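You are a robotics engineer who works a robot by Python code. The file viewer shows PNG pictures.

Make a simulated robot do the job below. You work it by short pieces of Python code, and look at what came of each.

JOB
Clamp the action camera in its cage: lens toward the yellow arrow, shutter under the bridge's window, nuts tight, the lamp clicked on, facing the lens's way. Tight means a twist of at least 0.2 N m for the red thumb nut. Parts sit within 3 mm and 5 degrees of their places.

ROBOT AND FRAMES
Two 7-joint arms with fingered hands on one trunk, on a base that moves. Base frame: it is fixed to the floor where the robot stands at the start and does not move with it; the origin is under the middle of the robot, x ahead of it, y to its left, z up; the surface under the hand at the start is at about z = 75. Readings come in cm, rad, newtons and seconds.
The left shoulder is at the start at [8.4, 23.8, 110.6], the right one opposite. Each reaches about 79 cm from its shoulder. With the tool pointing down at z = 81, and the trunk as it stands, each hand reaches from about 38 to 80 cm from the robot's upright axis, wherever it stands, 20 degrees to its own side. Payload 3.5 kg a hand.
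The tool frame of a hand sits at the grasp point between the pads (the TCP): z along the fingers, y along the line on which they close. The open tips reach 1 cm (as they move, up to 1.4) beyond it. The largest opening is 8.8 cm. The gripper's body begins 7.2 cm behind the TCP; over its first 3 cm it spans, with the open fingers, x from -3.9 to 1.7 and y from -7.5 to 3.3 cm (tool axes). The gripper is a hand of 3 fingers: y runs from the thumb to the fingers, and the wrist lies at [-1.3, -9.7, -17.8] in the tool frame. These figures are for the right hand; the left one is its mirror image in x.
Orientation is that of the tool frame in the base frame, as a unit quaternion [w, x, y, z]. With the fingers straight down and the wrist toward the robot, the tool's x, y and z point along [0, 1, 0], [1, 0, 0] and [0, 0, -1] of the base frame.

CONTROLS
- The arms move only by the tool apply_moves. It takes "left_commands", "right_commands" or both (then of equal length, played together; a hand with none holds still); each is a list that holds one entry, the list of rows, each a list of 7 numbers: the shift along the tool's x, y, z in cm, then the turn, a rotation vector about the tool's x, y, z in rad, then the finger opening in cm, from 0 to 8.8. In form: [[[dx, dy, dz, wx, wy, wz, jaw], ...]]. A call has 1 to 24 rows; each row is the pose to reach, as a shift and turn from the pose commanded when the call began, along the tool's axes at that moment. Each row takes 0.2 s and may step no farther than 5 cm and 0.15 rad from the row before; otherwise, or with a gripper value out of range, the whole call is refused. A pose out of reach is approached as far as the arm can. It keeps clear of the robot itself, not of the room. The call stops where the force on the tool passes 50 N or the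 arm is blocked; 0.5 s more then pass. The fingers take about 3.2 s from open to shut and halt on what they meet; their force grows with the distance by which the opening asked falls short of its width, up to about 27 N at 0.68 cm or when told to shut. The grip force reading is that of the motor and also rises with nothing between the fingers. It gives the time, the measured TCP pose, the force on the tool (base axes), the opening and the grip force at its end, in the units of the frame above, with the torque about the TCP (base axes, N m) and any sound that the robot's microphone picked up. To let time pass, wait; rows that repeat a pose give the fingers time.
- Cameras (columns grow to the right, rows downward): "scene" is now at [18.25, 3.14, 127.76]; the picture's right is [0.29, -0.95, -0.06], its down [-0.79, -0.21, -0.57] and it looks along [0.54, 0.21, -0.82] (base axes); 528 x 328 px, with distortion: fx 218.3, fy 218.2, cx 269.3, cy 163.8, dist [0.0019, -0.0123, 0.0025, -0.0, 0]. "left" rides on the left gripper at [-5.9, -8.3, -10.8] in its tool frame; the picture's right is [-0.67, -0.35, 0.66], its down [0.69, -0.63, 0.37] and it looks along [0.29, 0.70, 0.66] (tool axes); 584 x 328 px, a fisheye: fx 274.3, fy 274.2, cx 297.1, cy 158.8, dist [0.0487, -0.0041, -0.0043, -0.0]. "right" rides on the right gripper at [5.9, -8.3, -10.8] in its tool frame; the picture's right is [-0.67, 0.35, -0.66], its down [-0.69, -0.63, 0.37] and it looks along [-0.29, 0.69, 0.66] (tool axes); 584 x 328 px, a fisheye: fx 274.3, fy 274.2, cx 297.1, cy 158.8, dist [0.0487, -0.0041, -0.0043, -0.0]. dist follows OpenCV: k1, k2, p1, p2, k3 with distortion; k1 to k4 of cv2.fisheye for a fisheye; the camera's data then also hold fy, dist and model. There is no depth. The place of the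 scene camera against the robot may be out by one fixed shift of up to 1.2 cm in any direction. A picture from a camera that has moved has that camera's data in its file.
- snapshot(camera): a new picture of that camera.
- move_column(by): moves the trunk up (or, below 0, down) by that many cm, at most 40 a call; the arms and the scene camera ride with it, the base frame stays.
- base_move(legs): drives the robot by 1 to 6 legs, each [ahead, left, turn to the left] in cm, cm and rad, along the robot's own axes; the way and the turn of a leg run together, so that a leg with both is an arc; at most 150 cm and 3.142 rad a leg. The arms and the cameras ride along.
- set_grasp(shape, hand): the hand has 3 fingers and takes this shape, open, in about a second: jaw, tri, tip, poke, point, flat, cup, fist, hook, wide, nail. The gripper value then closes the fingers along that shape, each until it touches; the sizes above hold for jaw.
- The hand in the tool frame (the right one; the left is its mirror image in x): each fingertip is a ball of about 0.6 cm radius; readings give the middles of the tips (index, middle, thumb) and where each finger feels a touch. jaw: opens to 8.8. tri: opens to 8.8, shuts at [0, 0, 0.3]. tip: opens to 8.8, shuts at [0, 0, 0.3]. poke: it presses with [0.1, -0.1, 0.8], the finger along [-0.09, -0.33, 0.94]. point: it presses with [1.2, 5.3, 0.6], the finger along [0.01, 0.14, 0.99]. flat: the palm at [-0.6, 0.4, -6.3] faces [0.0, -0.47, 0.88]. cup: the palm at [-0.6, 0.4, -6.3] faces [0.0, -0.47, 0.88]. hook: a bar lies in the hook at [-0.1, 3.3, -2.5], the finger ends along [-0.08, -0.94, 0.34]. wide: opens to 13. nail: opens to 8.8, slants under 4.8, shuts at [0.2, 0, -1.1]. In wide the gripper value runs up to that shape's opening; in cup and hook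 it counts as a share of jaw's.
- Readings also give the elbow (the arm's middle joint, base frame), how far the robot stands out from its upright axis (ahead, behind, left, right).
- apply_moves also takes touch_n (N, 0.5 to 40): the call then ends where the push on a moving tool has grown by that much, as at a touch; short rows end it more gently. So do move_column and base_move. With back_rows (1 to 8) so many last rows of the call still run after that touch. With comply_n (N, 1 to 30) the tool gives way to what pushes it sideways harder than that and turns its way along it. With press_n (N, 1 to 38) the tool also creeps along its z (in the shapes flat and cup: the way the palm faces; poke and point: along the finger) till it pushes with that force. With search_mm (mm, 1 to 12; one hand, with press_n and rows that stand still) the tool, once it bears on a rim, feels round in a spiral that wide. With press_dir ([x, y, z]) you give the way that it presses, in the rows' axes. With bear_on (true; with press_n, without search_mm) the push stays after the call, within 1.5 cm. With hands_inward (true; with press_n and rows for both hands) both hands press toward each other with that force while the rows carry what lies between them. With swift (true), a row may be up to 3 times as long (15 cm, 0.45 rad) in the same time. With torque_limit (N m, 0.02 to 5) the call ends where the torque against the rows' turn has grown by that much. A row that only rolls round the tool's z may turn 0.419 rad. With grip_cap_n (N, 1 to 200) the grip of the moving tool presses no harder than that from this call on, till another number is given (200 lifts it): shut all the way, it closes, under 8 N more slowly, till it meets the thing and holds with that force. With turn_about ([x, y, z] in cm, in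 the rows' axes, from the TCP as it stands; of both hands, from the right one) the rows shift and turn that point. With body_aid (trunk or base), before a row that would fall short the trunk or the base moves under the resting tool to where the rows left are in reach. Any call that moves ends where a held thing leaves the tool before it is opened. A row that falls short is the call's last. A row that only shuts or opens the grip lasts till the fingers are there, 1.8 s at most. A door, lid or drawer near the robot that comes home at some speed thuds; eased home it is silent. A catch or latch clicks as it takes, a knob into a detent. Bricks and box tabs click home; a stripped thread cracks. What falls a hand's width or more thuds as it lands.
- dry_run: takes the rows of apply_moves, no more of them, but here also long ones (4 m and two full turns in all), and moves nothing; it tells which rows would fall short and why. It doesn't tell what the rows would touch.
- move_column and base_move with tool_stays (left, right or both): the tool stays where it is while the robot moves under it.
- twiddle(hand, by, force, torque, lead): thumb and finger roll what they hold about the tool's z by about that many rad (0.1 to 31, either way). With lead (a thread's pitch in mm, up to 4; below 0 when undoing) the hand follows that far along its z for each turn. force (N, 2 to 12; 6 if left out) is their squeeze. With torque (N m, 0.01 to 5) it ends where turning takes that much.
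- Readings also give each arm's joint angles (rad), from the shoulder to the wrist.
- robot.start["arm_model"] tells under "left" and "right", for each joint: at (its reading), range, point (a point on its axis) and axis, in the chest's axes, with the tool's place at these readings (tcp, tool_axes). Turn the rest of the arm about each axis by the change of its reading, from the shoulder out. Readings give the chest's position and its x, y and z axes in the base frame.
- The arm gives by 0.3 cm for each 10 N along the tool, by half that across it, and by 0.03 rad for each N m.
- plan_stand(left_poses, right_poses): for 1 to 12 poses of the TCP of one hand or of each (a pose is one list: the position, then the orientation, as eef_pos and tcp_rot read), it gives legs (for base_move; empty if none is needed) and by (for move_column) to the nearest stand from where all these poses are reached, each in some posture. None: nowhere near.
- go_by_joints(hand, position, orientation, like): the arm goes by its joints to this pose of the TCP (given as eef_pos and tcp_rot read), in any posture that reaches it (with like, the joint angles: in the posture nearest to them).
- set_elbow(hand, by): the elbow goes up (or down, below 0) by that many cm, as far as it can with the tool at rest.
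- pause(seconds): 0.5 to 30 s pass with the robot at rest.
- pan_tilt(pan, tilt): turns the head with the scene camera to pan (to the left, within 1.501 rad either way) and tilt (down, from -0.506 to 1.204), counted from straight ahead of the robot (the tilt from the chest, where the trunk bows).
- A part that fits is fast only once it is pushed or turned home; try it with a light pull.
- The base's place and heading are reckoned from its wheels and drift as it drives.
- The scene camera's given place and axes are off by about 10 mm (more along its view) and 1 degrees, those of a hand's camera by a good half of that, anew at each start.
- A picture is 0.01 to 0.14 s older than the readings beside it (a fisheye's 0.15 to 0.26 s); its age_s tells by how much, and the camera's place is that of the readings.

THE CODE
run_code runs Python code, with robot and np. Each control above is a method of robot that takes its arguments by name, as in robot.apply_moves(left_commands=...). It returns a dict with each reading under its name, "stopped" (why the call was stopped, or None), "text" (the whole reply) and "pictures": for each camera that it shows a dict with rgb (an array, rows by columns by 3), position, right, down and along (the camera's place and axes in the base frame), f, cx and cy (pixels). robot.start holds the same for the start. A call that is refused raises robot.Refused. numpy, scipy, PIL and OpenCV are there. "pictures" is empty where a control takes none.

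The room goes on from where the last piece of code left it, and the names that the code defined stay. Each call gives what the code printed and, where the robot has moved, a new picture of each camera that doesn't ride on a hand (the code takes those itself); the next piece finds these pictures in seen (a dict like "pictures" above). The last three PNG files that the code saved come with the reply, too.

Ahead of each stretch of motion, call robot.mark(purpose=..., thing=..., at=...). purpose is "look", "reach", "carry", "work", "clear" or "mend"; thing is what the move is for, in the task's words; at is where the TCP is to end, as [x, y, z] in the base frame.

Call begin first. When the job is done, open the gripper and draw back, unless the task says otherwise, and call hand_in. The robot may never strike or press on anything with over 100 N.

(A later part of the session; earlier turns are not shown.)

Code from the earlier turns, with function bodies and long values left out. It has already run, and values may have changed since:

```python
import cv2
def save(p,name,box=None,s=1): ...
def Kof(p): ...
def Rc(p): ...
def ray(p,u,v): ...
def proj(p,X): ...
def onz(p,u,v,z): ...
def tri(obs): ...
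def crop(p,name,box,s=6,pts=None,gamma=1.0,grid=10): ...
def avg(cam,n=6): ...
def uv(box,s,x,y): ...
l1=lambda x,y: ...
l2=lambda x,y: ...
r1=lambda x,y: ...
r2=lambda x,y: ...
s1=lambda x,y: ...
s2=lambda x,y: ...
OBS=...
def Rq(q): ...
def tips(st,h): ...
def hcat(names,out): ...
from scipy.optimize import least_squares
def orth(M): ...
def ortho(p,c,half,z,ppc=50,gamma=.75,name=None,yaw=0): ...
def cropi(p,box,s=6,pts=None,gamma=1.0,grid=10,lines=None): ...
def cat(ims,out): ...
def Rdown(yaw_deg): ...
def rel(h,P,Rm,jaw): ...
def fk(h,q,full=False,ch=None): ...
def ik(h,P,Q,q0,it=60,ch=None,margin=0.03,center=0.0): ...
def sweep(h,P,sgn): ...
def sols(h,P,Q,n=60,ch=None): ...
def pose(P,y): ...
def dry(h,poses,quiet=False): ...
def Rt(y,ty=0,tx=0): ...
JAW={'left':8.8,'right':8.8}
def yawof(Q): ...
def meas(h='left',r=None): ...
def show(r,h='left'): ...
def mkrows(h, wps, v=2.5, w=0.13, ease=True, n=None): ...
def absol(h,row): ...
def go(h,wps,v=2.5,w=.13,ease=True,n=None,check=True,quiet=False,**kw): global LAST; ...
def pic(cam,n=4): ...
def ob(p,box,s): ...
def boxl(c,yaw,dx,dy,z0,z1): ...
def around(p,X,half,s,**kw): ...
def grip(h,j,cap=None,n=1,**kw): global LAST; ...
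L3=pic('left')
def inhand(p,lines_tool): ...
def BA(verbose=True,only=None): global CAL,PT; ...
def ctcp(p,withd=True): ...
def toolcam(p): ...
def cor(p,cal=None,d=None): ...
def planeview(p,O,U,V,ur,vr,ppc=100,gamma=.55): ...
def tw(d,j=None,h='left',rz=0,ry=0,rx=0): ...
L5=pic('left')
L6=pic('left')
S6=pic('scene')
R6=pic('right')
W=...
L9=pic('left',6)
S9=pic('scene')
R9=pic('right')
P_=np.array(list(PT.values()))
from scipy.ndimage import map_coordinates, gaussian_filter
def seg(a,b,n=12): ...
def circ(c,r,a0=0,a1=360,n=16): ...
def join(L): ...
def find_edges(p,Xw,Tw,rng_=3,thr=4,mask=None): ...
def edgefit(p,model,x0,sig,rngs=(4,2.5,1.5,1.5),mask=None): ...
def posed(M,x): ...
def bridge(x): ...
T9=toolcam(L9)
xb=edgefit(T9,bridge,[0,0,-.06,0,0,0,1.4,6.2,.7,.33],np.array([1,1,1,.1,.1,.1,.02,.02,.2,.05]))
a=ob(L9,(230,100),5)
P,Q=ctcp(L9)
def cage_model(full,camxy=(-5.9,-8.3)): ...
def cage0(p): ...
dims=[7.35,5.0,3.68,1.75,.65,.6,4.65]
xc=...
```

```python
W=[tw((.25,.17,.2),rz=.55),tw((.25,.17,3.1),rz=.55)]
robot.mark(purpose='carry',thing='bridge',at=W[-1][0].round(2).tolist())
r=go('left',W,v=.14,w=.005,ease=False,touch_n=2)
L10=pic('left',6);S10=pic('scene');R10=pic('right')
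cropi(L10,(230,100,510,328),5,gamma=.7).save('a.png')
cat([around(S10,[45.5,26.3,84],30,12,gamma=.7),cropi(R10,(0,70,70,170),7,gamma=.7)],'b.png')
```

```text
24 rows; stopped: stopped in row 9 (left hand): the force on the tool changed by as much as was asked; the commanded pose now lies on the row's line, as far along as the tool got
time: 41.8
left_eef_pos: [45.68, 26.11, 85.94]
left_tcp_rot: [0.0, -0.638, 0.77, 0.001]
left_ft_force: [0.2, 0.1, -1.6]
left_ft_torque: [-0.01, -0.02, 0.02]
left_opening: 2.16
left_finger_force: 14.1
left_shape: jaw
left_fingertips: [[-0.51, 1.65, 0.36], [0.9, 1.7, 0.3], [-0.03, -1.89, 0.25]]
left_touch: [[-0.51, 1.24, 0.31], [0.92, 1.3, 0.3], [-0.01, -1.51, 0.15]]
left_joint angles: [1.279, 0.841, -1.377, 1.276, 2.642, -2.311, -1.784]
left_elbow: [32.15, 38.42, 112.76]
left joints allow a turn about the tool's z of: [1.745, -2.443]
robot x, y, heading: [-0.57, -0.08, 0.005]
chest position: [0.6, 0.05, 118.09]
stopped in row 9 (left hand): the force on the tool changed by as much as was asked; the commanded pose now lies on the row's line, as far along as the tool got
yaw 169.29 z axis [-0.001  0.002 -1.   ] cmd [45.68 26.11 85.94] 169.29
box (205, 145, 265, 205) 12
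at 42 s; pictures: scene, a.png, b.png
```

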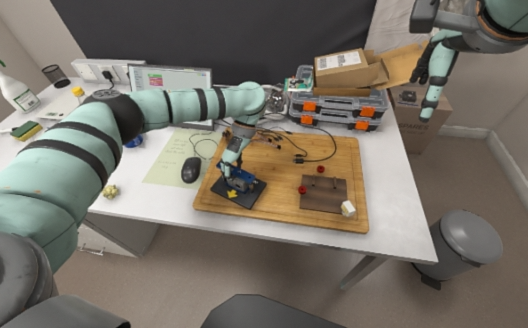

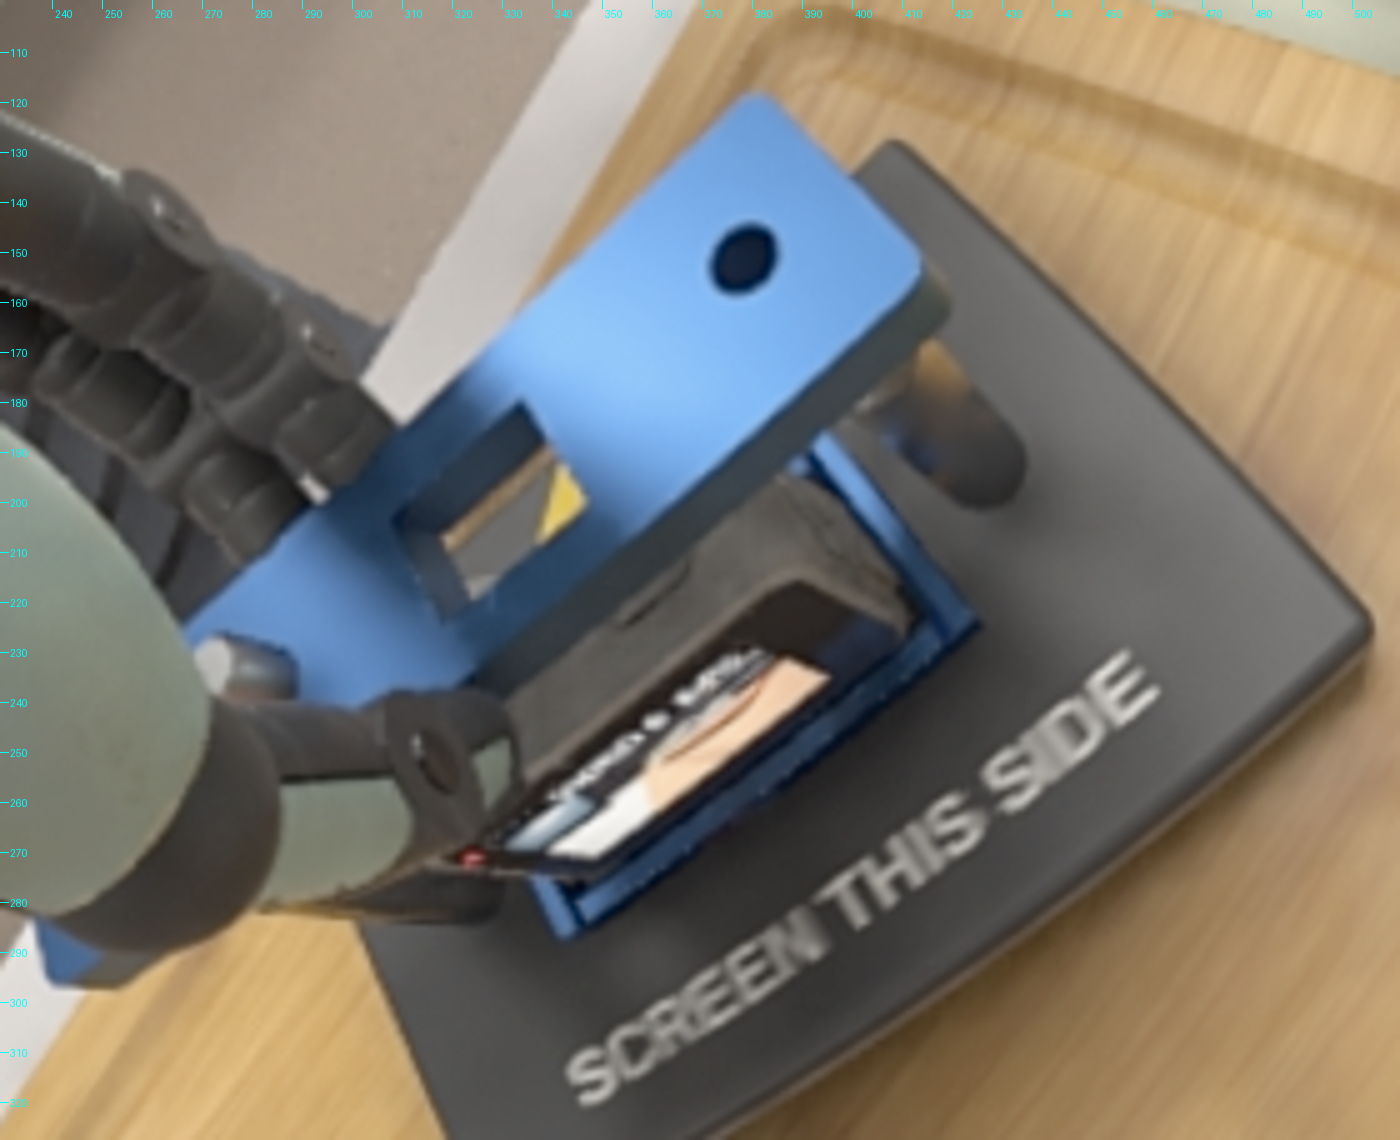

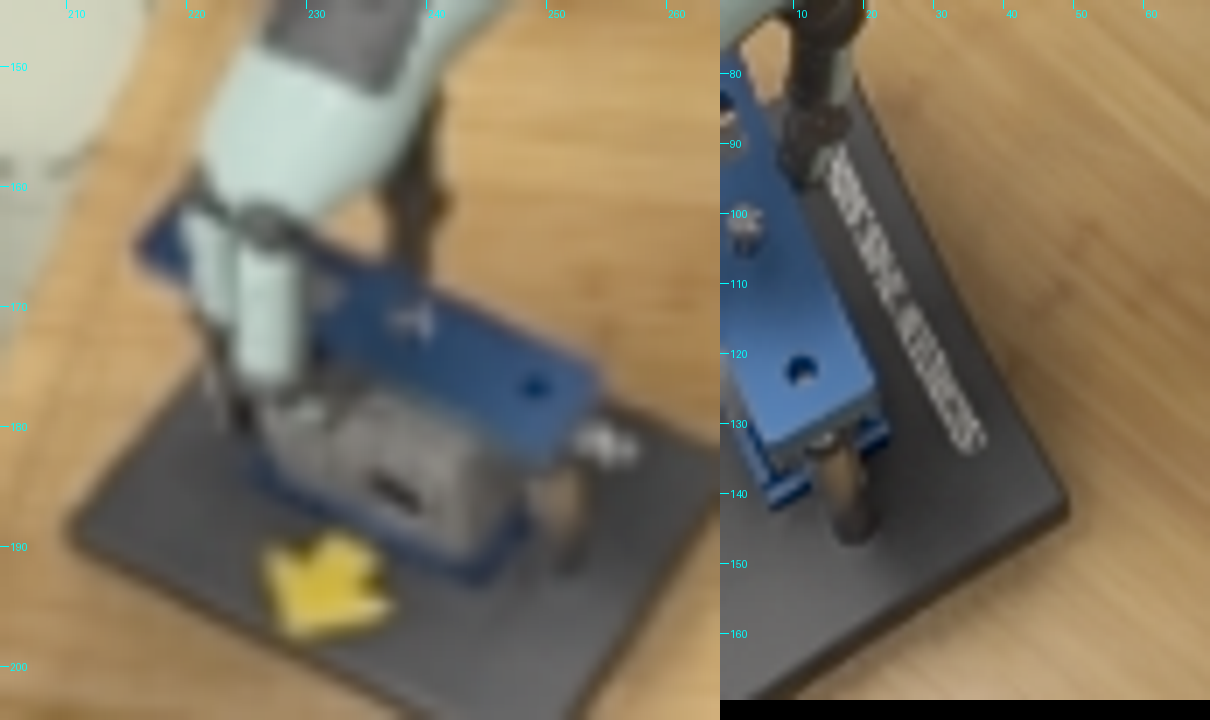

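```python
def cage2(x):
    bl,bw,pl,pw,ph,pr,sh_=x[6:13]
    return posed(join([seg((-bl,-4.5,0),(-bl,4.3,0),20),seg((-6.8,-bw,0),(1.5,-bw,0),20),seg((bl,-3,0),(bl,-.5,0),10),
            seg((-pl,-1.3,-ph),(-pl,.3,-ph),6),seg((-5-pr*.99,pr*.13,-.3),(-5-pr*.99,pr*.13,-3),8),circ((-5,0,0),pr,200,330,8),seg((-7,bw,0),(-6.5,bw,0),3),seg((-.2,bw,0),(1.5,bw,0),6)]),x)
sg=np.array([.2,.2,.2,.003,.003,.05,.01,.02,.02,.02,.02,.01,.01]);dims=[7.43,5.1,3.67,1.72,.65,.65,4.7]
def holes(xb): return posed((np.array([[-5,0,xb[8]],[5,0,xb[8]]]),np.zeros((2,3))),xb)[0]
def studs(xc): return posed((np.array([[-5,0,-6.95],[5,0,-6.95]]),np.zeros((2,3))),xc)[0]
for p,x0 in((L9,[.255,.15,8.3,-.002,-.004,.005]),(L10,[0,0,7.67,-.002,-.004,-.004])):
    xc=edgefit(toolcam(p),cage2,np.r_[x0,dims],sg,rngs=(3,2,1.5))
    xb=edgefit(toolcam(p),bridge,[0,0,-.06,0,0,0,1.41,6.2,.85,.34],np.array([1,1,1,.02,.1,.1,.005,.005,.01,.01]))
    print('studs',studs(xc),'\nholes',holes(xb))
cropi(toolcam(L10),(230,110,510,328),5,np.vstack([cage2(xc)[0],bridge(xb)[0]]),gamma=.7).save('a.png')
cat([cropi(p,(0,105,35,155),14,gamma=.6) for p in(R6,R9,R10)],'b.png')
cat([cropi(p,(238,165,262,198),20,gamma=.6) for p in(S6,S9,S10)],'c.png')
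```

```text
fit [ 0.24   0.169  8.317 -0.001 -0.004  0.003  7.427  5.154  3.65   1.72   0.652  0.605  4.7  ] 
 sd [0.009 0.019 0.035 0.003 0.003 0.002 0.01  0.016 0.016 0.02  0.02  0.012 0.01 ] n 80 rms px 0.26
fit [ 0.021 -0.023 -0.024  0.003  0.013 -0.008  1.411  6.199  0.852  0.342] 
 sd [0.006 0.02  0.026 0.006 0.005 0.003 0.005 0.005 0.009 0.005] n 90 rms px 0.22
studs [[-4.732  0.147  1.348]
 [ 5.268  0.18   1.387]] 
holes [[-4.968  0.014  0.893]
 [ 5.031 -0.065  0.763]]
fit [-0.098  0.058  7.719 -0.    -0.002 -0.005  7.426  5.16   3.655  1.72   0.651  0.614  4.7  ] 
 sd [0.009 0.02  0.037 0.004 0.003 0.002 0.01  0.016 0.017 0.02  0.02  0.012 0.01 ] n 80 rms px 0.29
fit [ 0.027 -0.002 -0.015  0.013 -0.015  0.022  1.411  6.199  0.856  0.346] 
 sd [0.006 0.021 0.028 0.007 0.004 0.003 0.005 0.005 0.011 0.005] n 90 rms px 0.30
studs [[-5.083  0.081  0.758]
 [ 4.917  0.031  0.78 ]] 
holes [[-4.983 -0.124  0.768]
 [ 5.013  0.098  0.915]]
at 42 s; pictures: a.png, b.png, c.png
```

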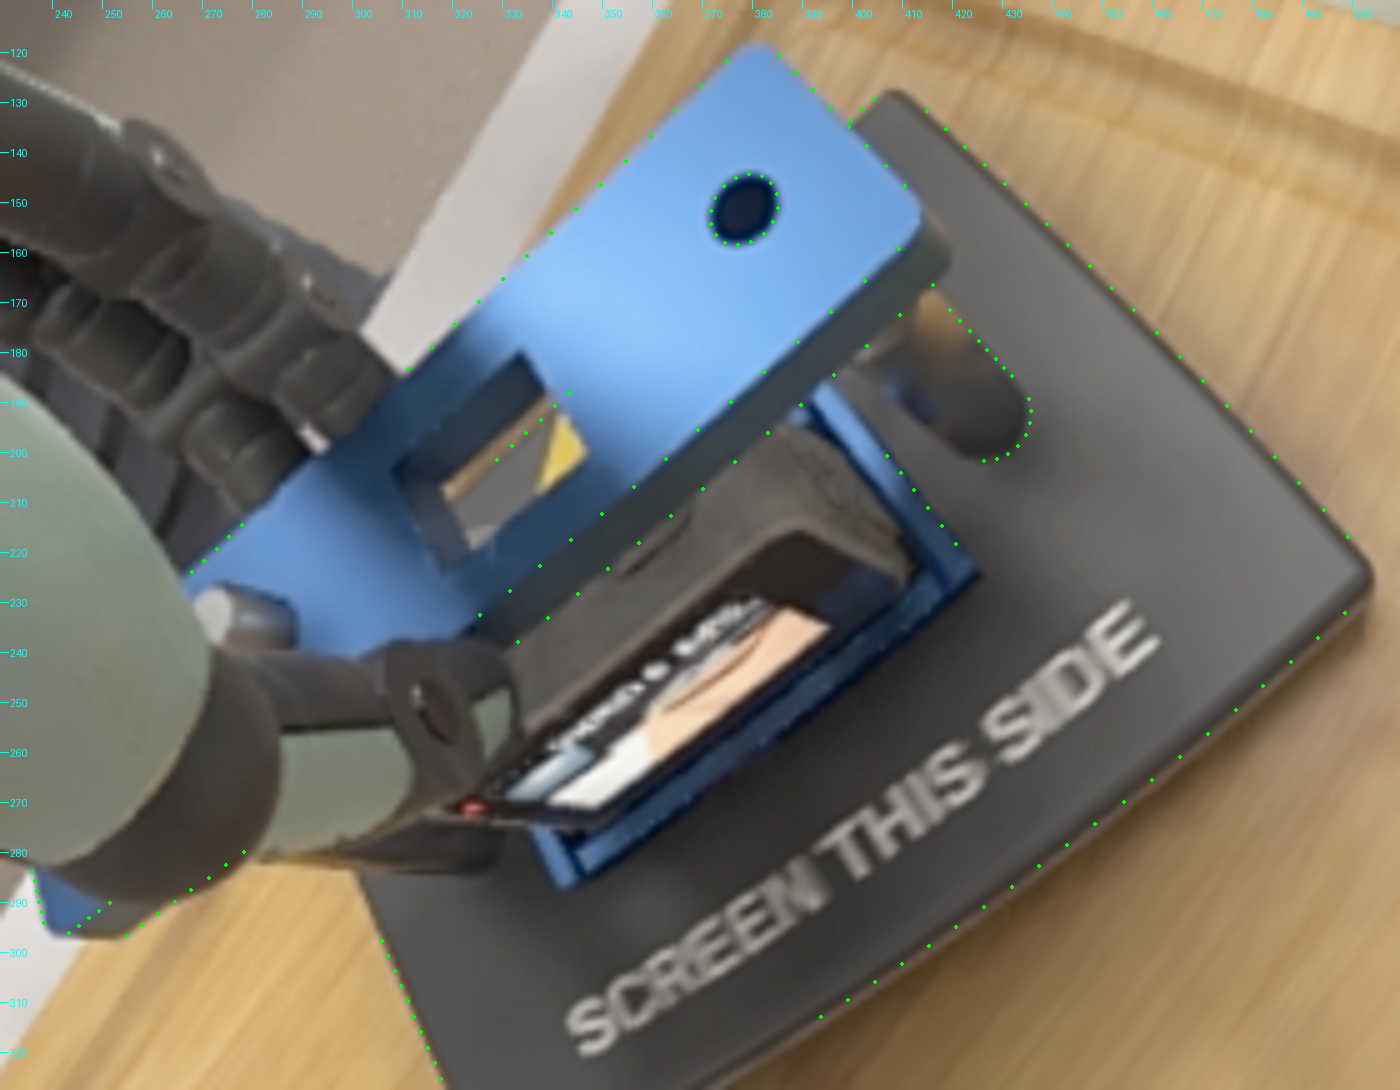

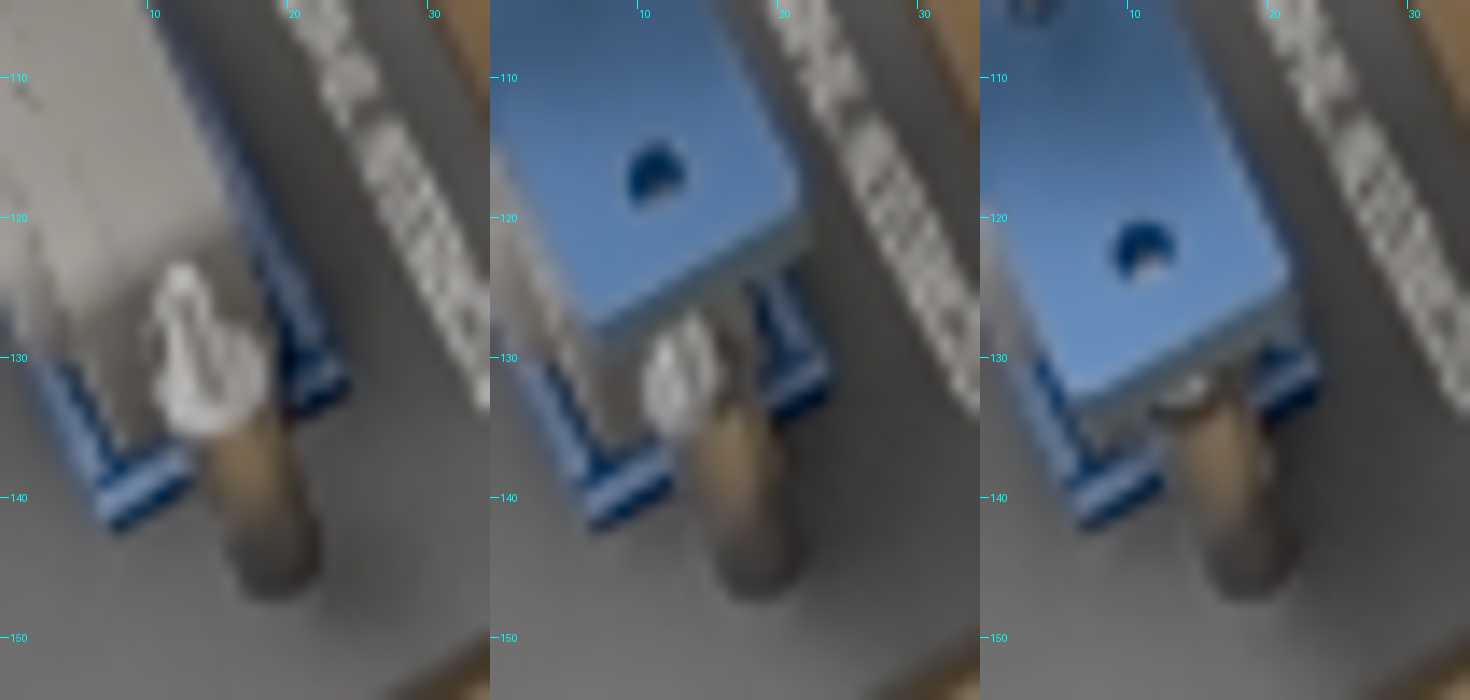

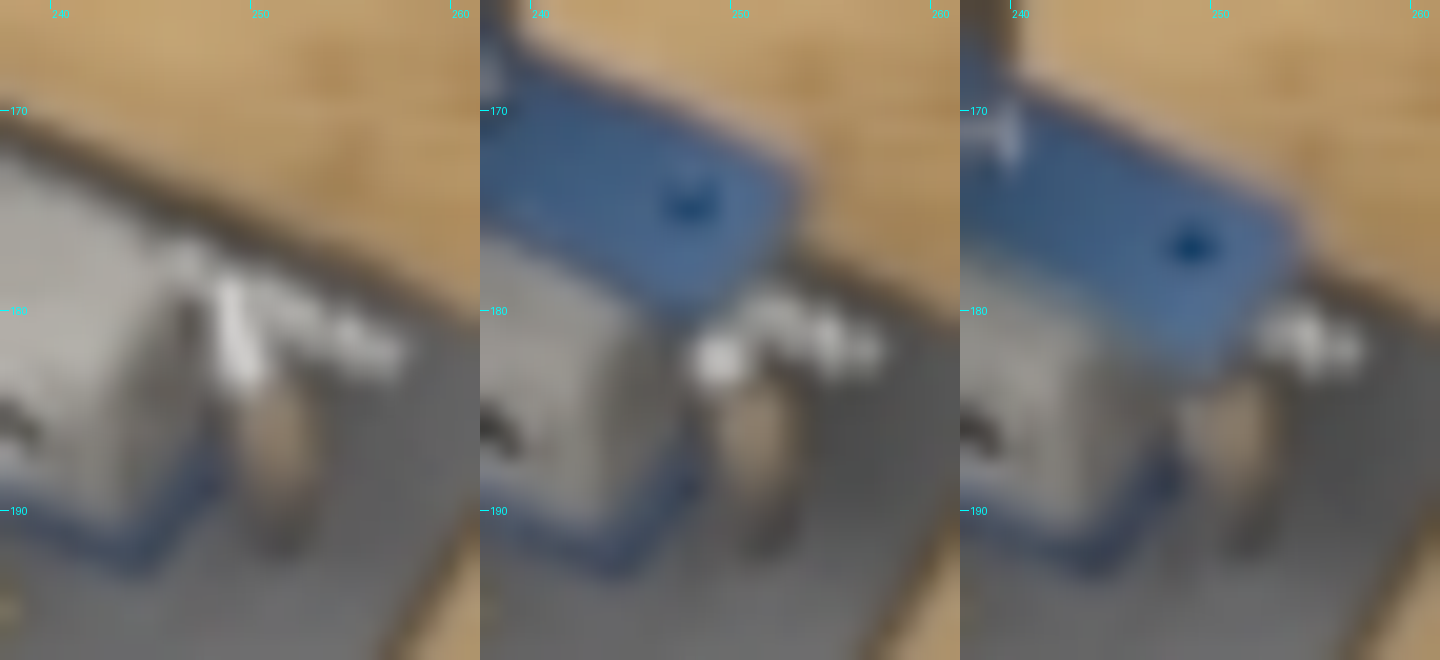

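```python
W=[tw((-.06,.125,-.02),rz=-1.25),tw((-.06,.125,2.45),rz=-1.25)]
robot.mark(purpose='carry',thing='bridge',at=W[-1][0].round(2).tolist())
r=go('left',W,v=.125,w=.006,ease=False,touch_n=2.5)
L11=pic('left',6);S11=pic('scene');R11=pic('right')
cropi(L11,(230,100,510,328),5,gamma=.7).save('a.png')
cat([around(S11,[45.5,26.3,84],30,12,gamma=.7),cropi(R11,(0,70,70,170),7,gamma=.7)],'b.png')
```

```text
24 rows; stopped: stopped in row 24 (left hand): the force on the tool changed by as much as was asked; the commanded pose now lies on the row's line, as far along as the tool got
time: 47.2
left_eef_pos: [45.49, 26.02, 83.8]
left_tcp_rot: [-0.001, -0.644, 0.765, 0.002]
left_ft_force: [0.6, -0.4, -0.5]
left_ft_torque: [0.0, -0.04, -0.01]
left_opening: 2.16
left_finger_force: 14.2
left_shape: jaw
left_fingertips: [[-0.51, 1.65, 0.36], [0.9, 1.7, 0.3], [-0.03, -1.89, 0.25]]
left_touch: [[-0.52, 1.29, 0.38], [0.95, 1.24, 0.37], [0.07, -1.47, 0.17]]
left_joint angles: [1.232, 0.81, -1.358, 1.234, 2.581, -2.281, -1.815]
left_elbow: [31.64, 38.06, 111.34]
left joints allow a turn about the tool's z of: [1.745, -2.269]
robot x, y, heading: [-0.57, -0.08, 0.005]
chest position: [0.58, 0.04, 118.09]
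stopped in row 24 (left hand): the force on the tool changed by as much as was asked; the commanded pose now lies on the row's line, as far along as the tool got
yaw 170.18 z axis [-0.004  0.002 -1.   ] cmd [45.49 26.02 83.8 ] 170.18
box (205, 145, 265, 205) 12
at 47 s; pictures: scene, a.png, b.png
```

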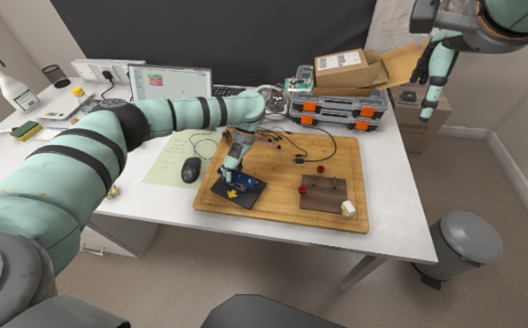

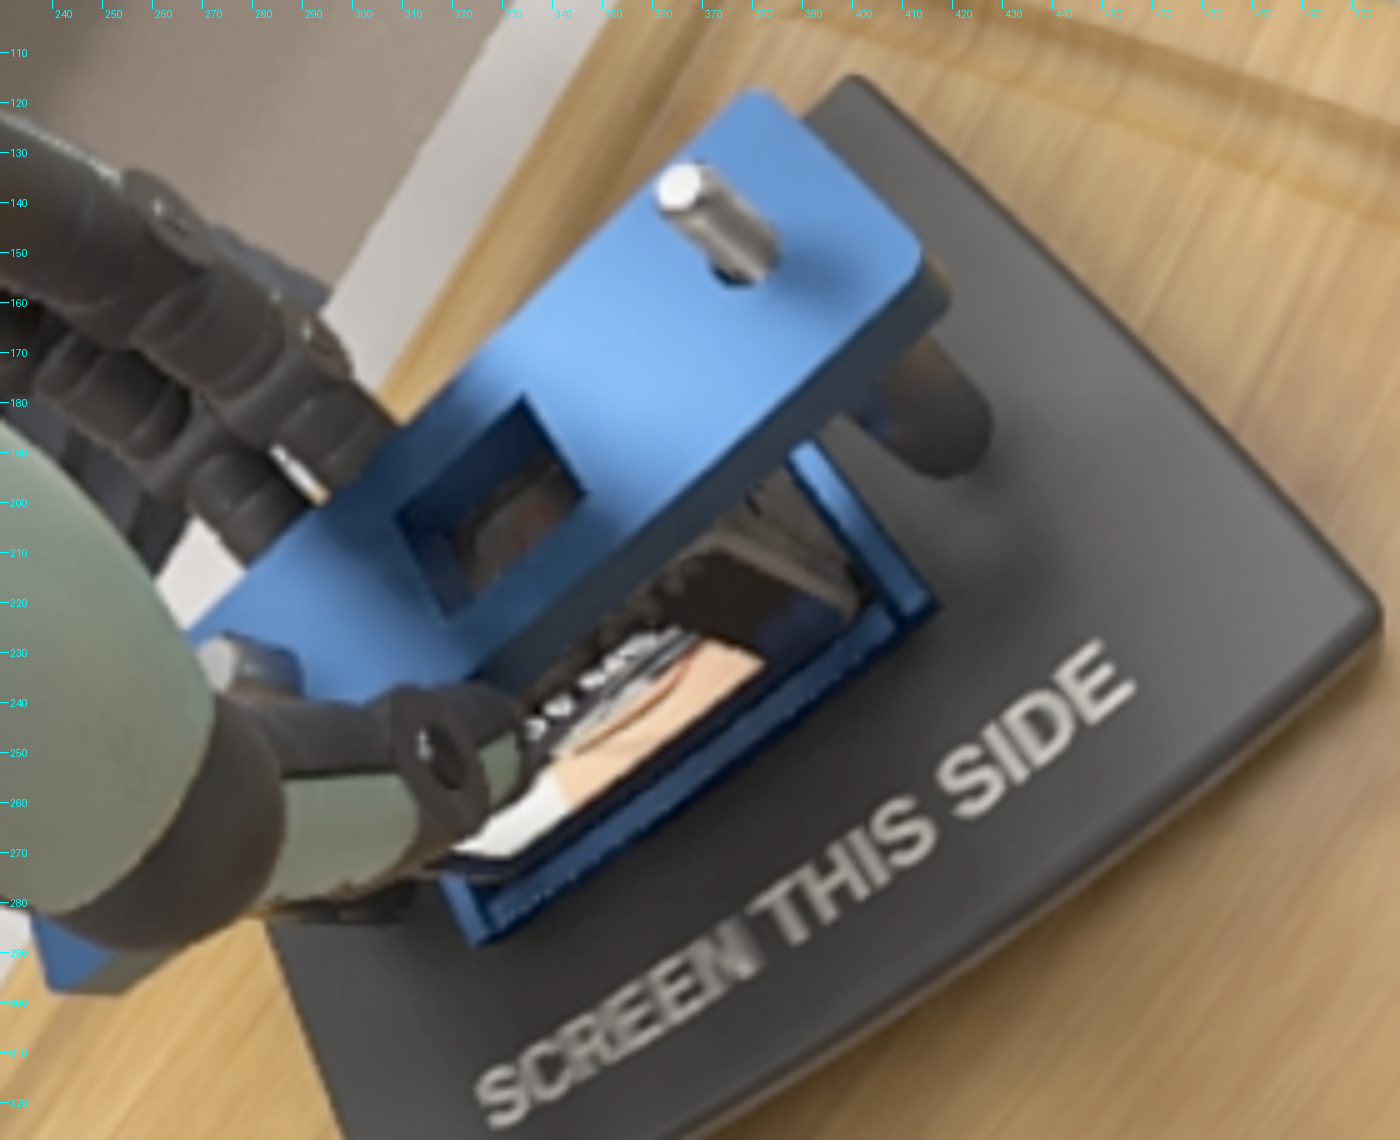

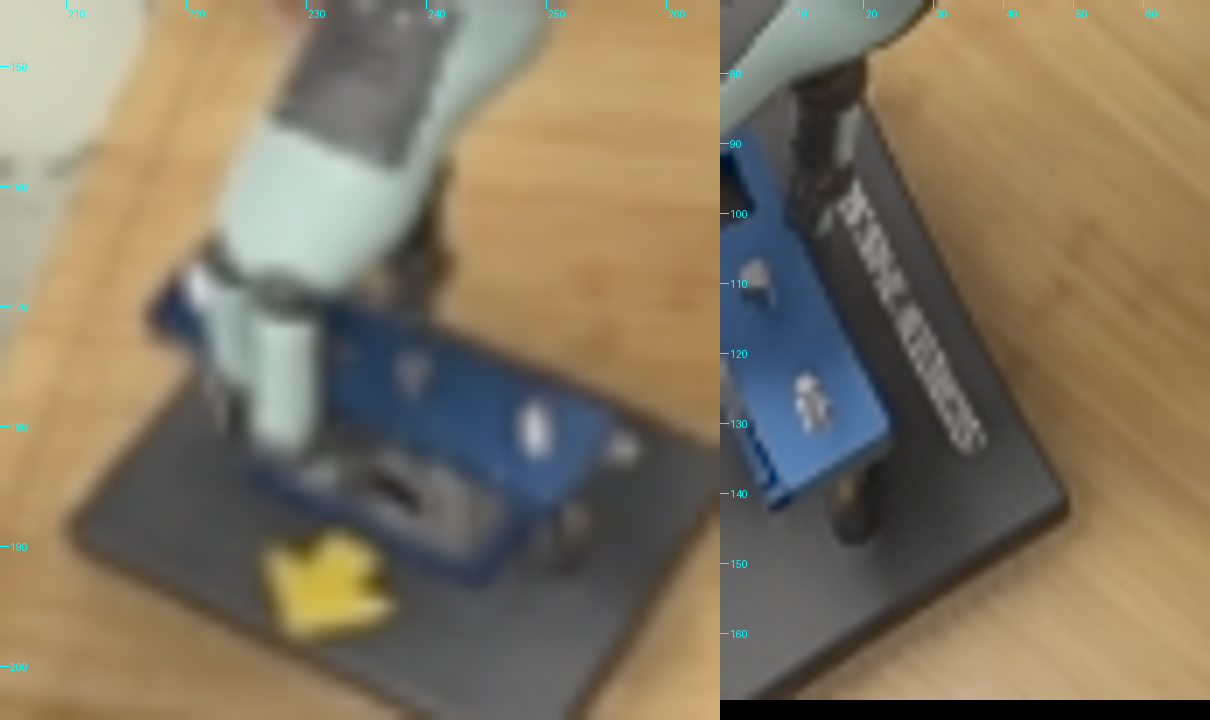

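```python
robot.mark(purpose='clear',thing='bridge',at=[45.5,26,87.5])
r=robot.apply_moves(left_commands=[[[0,0,0,0,0,0,4.4]]]);LAST=r;JAW['left']=4.4
robot.mark(purpose='reach',thing='thumb nut',at=[49.7,6.75,82.5])
W=[((45.6,25.8,87.5),-187,5),((46.8,21,88),-135,6.5),((48.4,13,86.5),-80,8),((49.7,6.75,82.5),-30,8.8)]
r=go('left',W,v=2.5,w=.145,quiet=True);print(r['stopped'])
r=robot.set_grasp(shape='tip',hand='left');LAST=r;JAW['left']=8.8;show(r)
L12=pic('left',6);S12=pic('scene');R12=pic('right')
save(L12,'l.png',None,2)
P_=np.array(list(PT.values()))
around(L12,PT['nutN'],50,8,gamma=.7,pts=P_).save('a.png')
cat([around(S12,[45.5,26.3,84],30,12,gamma=.7),cropi(R12,(0,70,70,170),7,gamma=.7)],'b.png')
```

```text
None
time: 55.6
left_eef_pos: [49.71, 6.83, 82.54]
left_tcp_rot: [-0.001, 0.865, 0.503, 0.0]
left_ft_force: [-0.2, 0.2, 0.0]
left_ft_torque: [0.02, 0.01, -0.02]
left_opening: 8.16
left_finger_force: 0.1
left_shape: tip
left_fingertips: [[-0.14, 5.04, 0.2], [0.72, -0.32, -3.49], [0.06, -4.98, 0.16]]
left_joint angles: [1.166, 0.792, -1.403, 1.787, 0.913, -1.03, 1.307]
left_elbow: [30.74, 37.95, 109.43]
robot x, y, heading: [-0.57, -0.08, 0.005]
chest position: [0.55, -0.04, 117.99]
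yaw -29.64 z axis [-0.001  0.002 -1.   ] cmd [49.7   6.75 82.5 ] -30.00
box (294, 176, 394, 276) 8
box (205, 145, 265, 205) 12
at 56 s; pictures: scene, l.png, a.png, b.png
```

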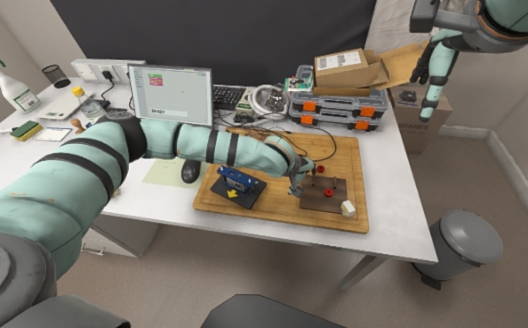

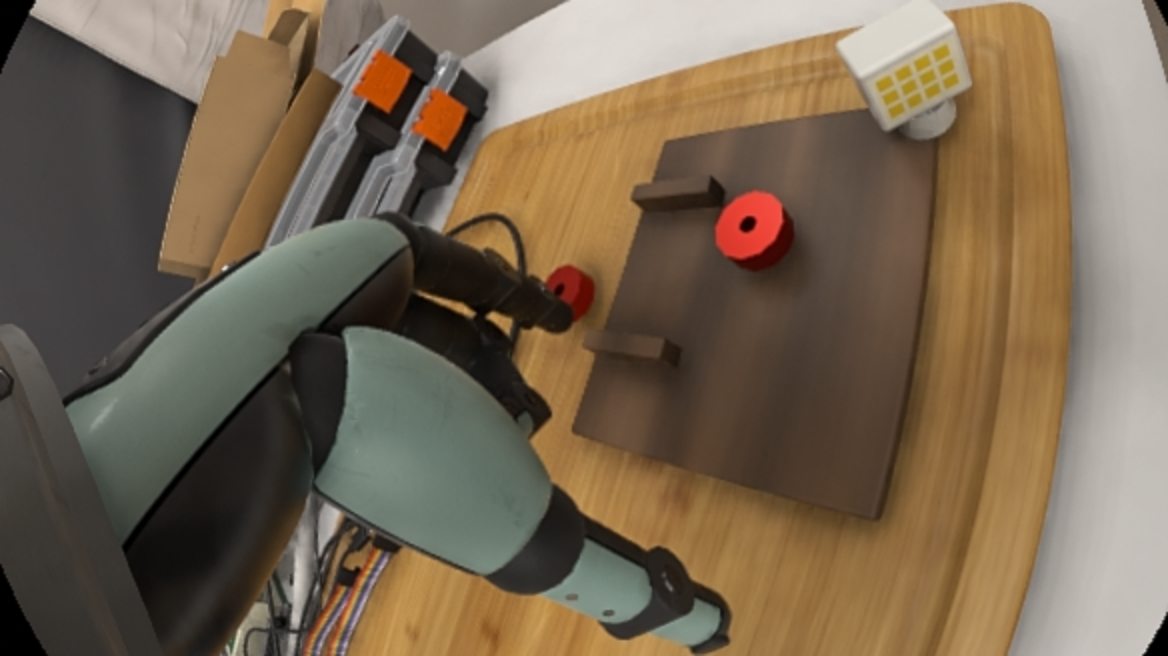

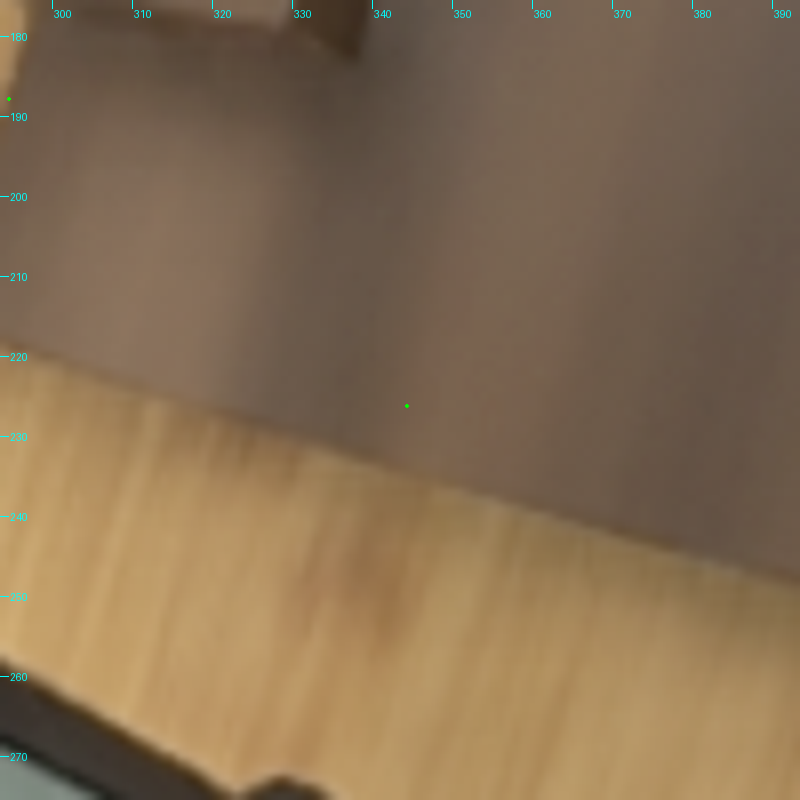

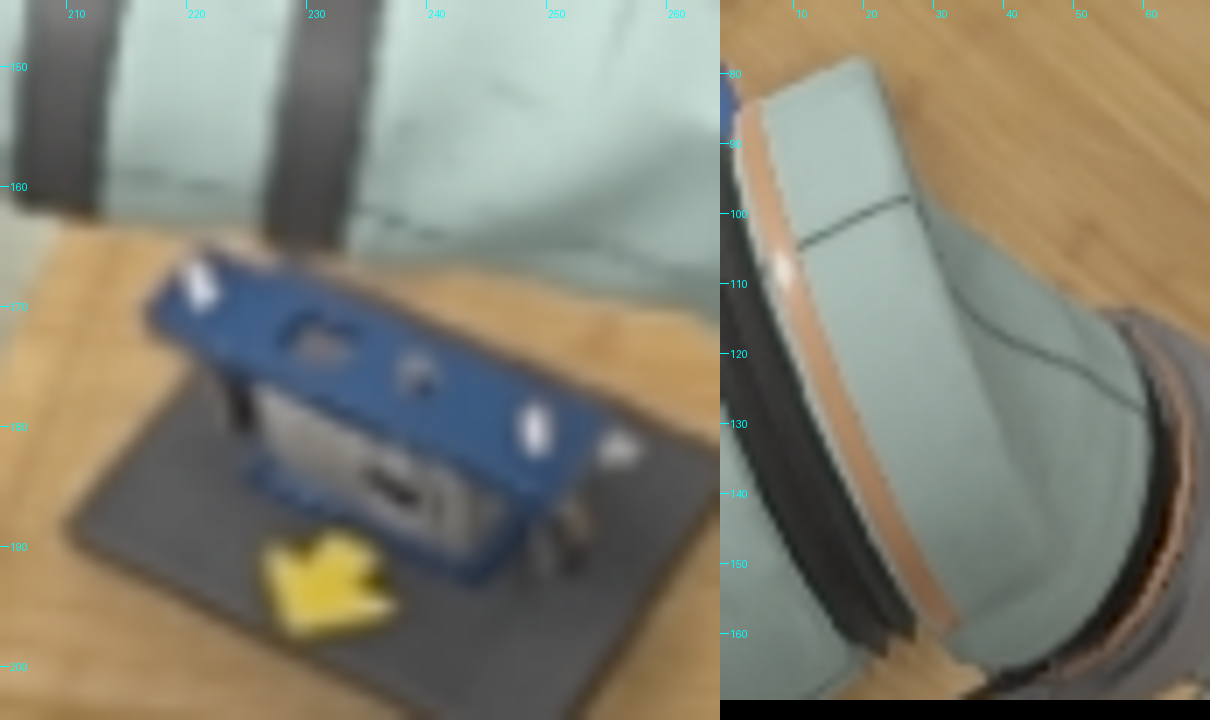

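```python
save(R12,'r.png',None,2)
cropi(L12,(260,0,500,270),4,P_,gamma=.7).save('a.png')
cat([cropi(S11,(285,155,370,225),8,P_),cropi(S12,(285,155,370,225),8,P_)],'b.png')
```

```text
at 56 s; pictures: r.png, a.png, b.png
```

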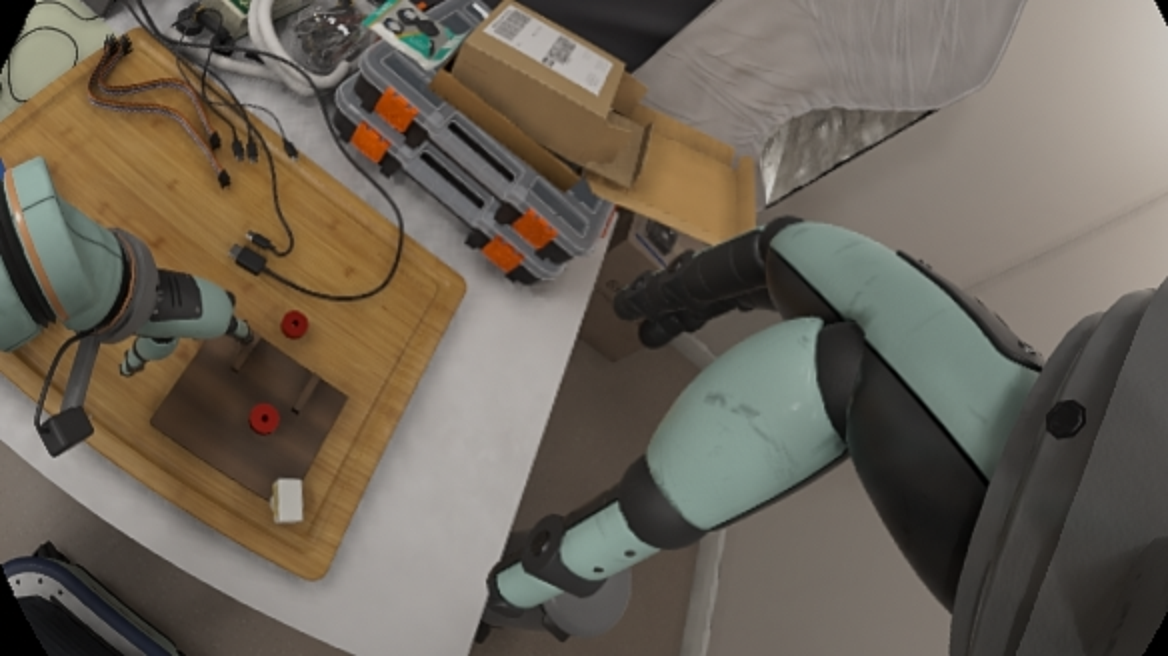

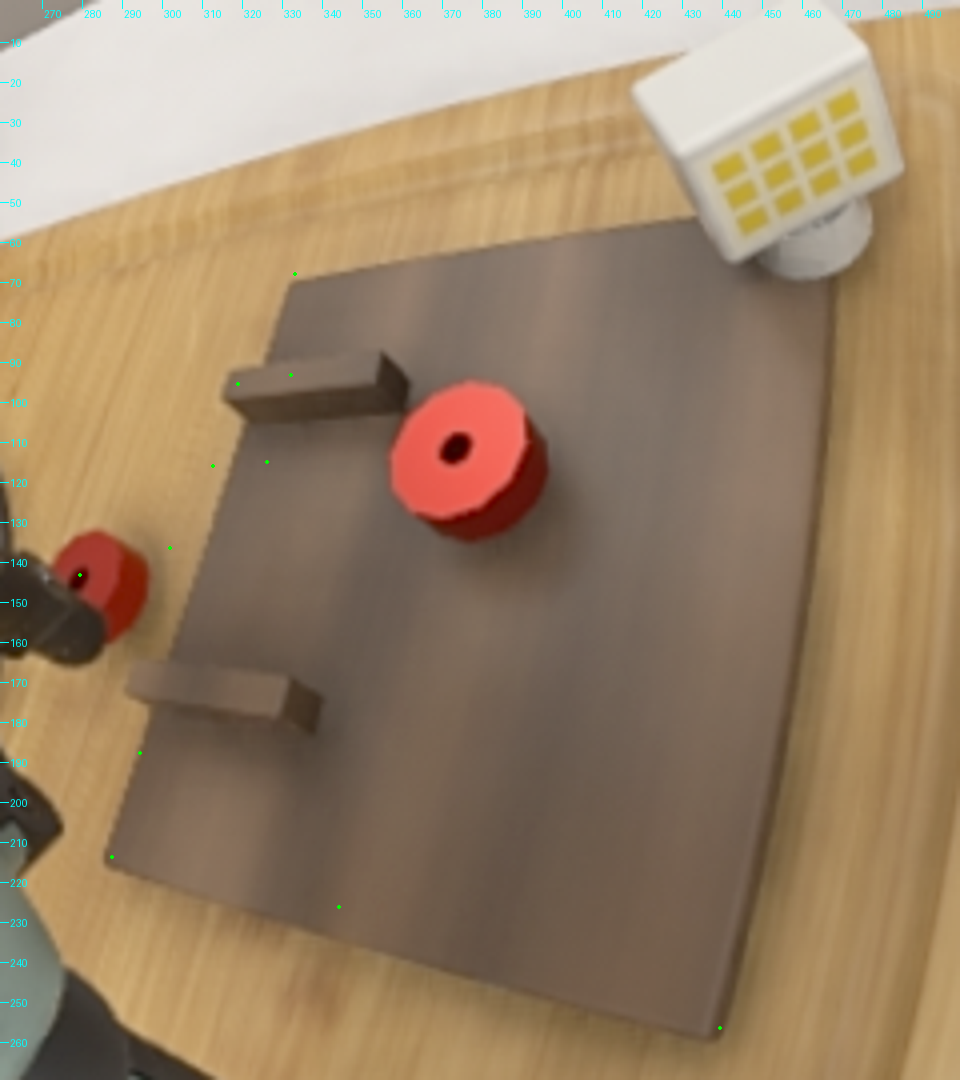

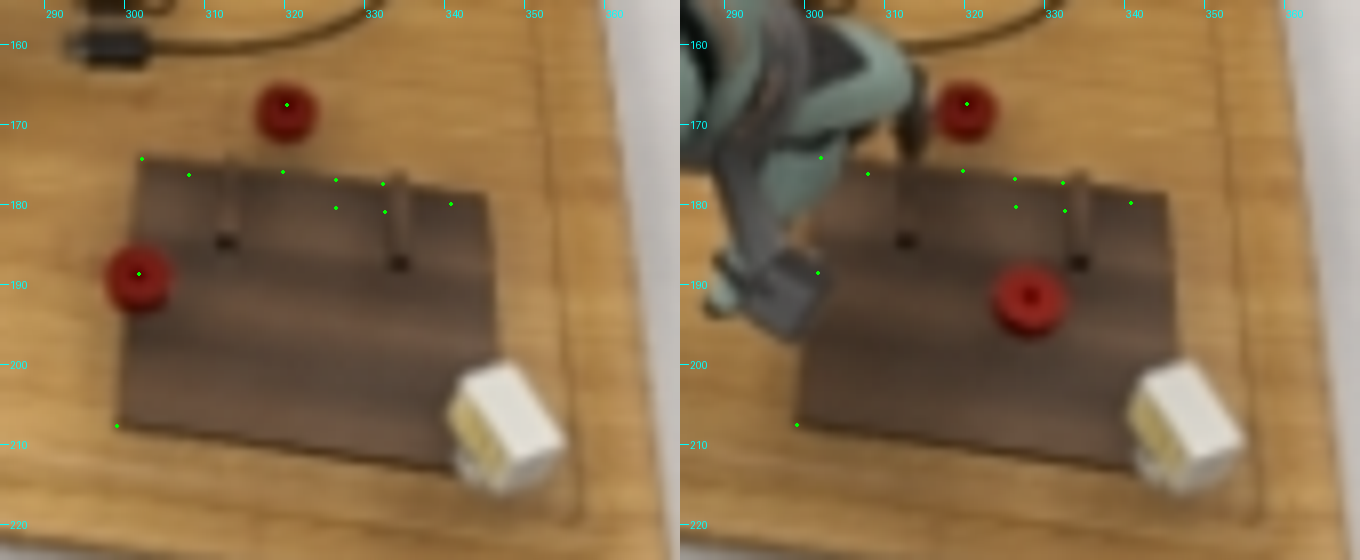

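```python
L13=pic('left',6);S13=pic('scene');R13=pic('right')
cat([cropi(L12,(345,85,410,150),8,gamma=.8),cropi(L13,(345,85,410,150),8,gamma=.8),cropi(R13,(110,190,155,235),11)],'a.png')
cat([cropi(S13,(310,175,360,225),12),cropi(R13,(65,145,185,270),6)],'b.png')
cropi(L13,(410,0,500,80),10,gamma=1.3).save('c.png')
```

```text
at 56 s; pictures: a.png, b.png, c.png
```

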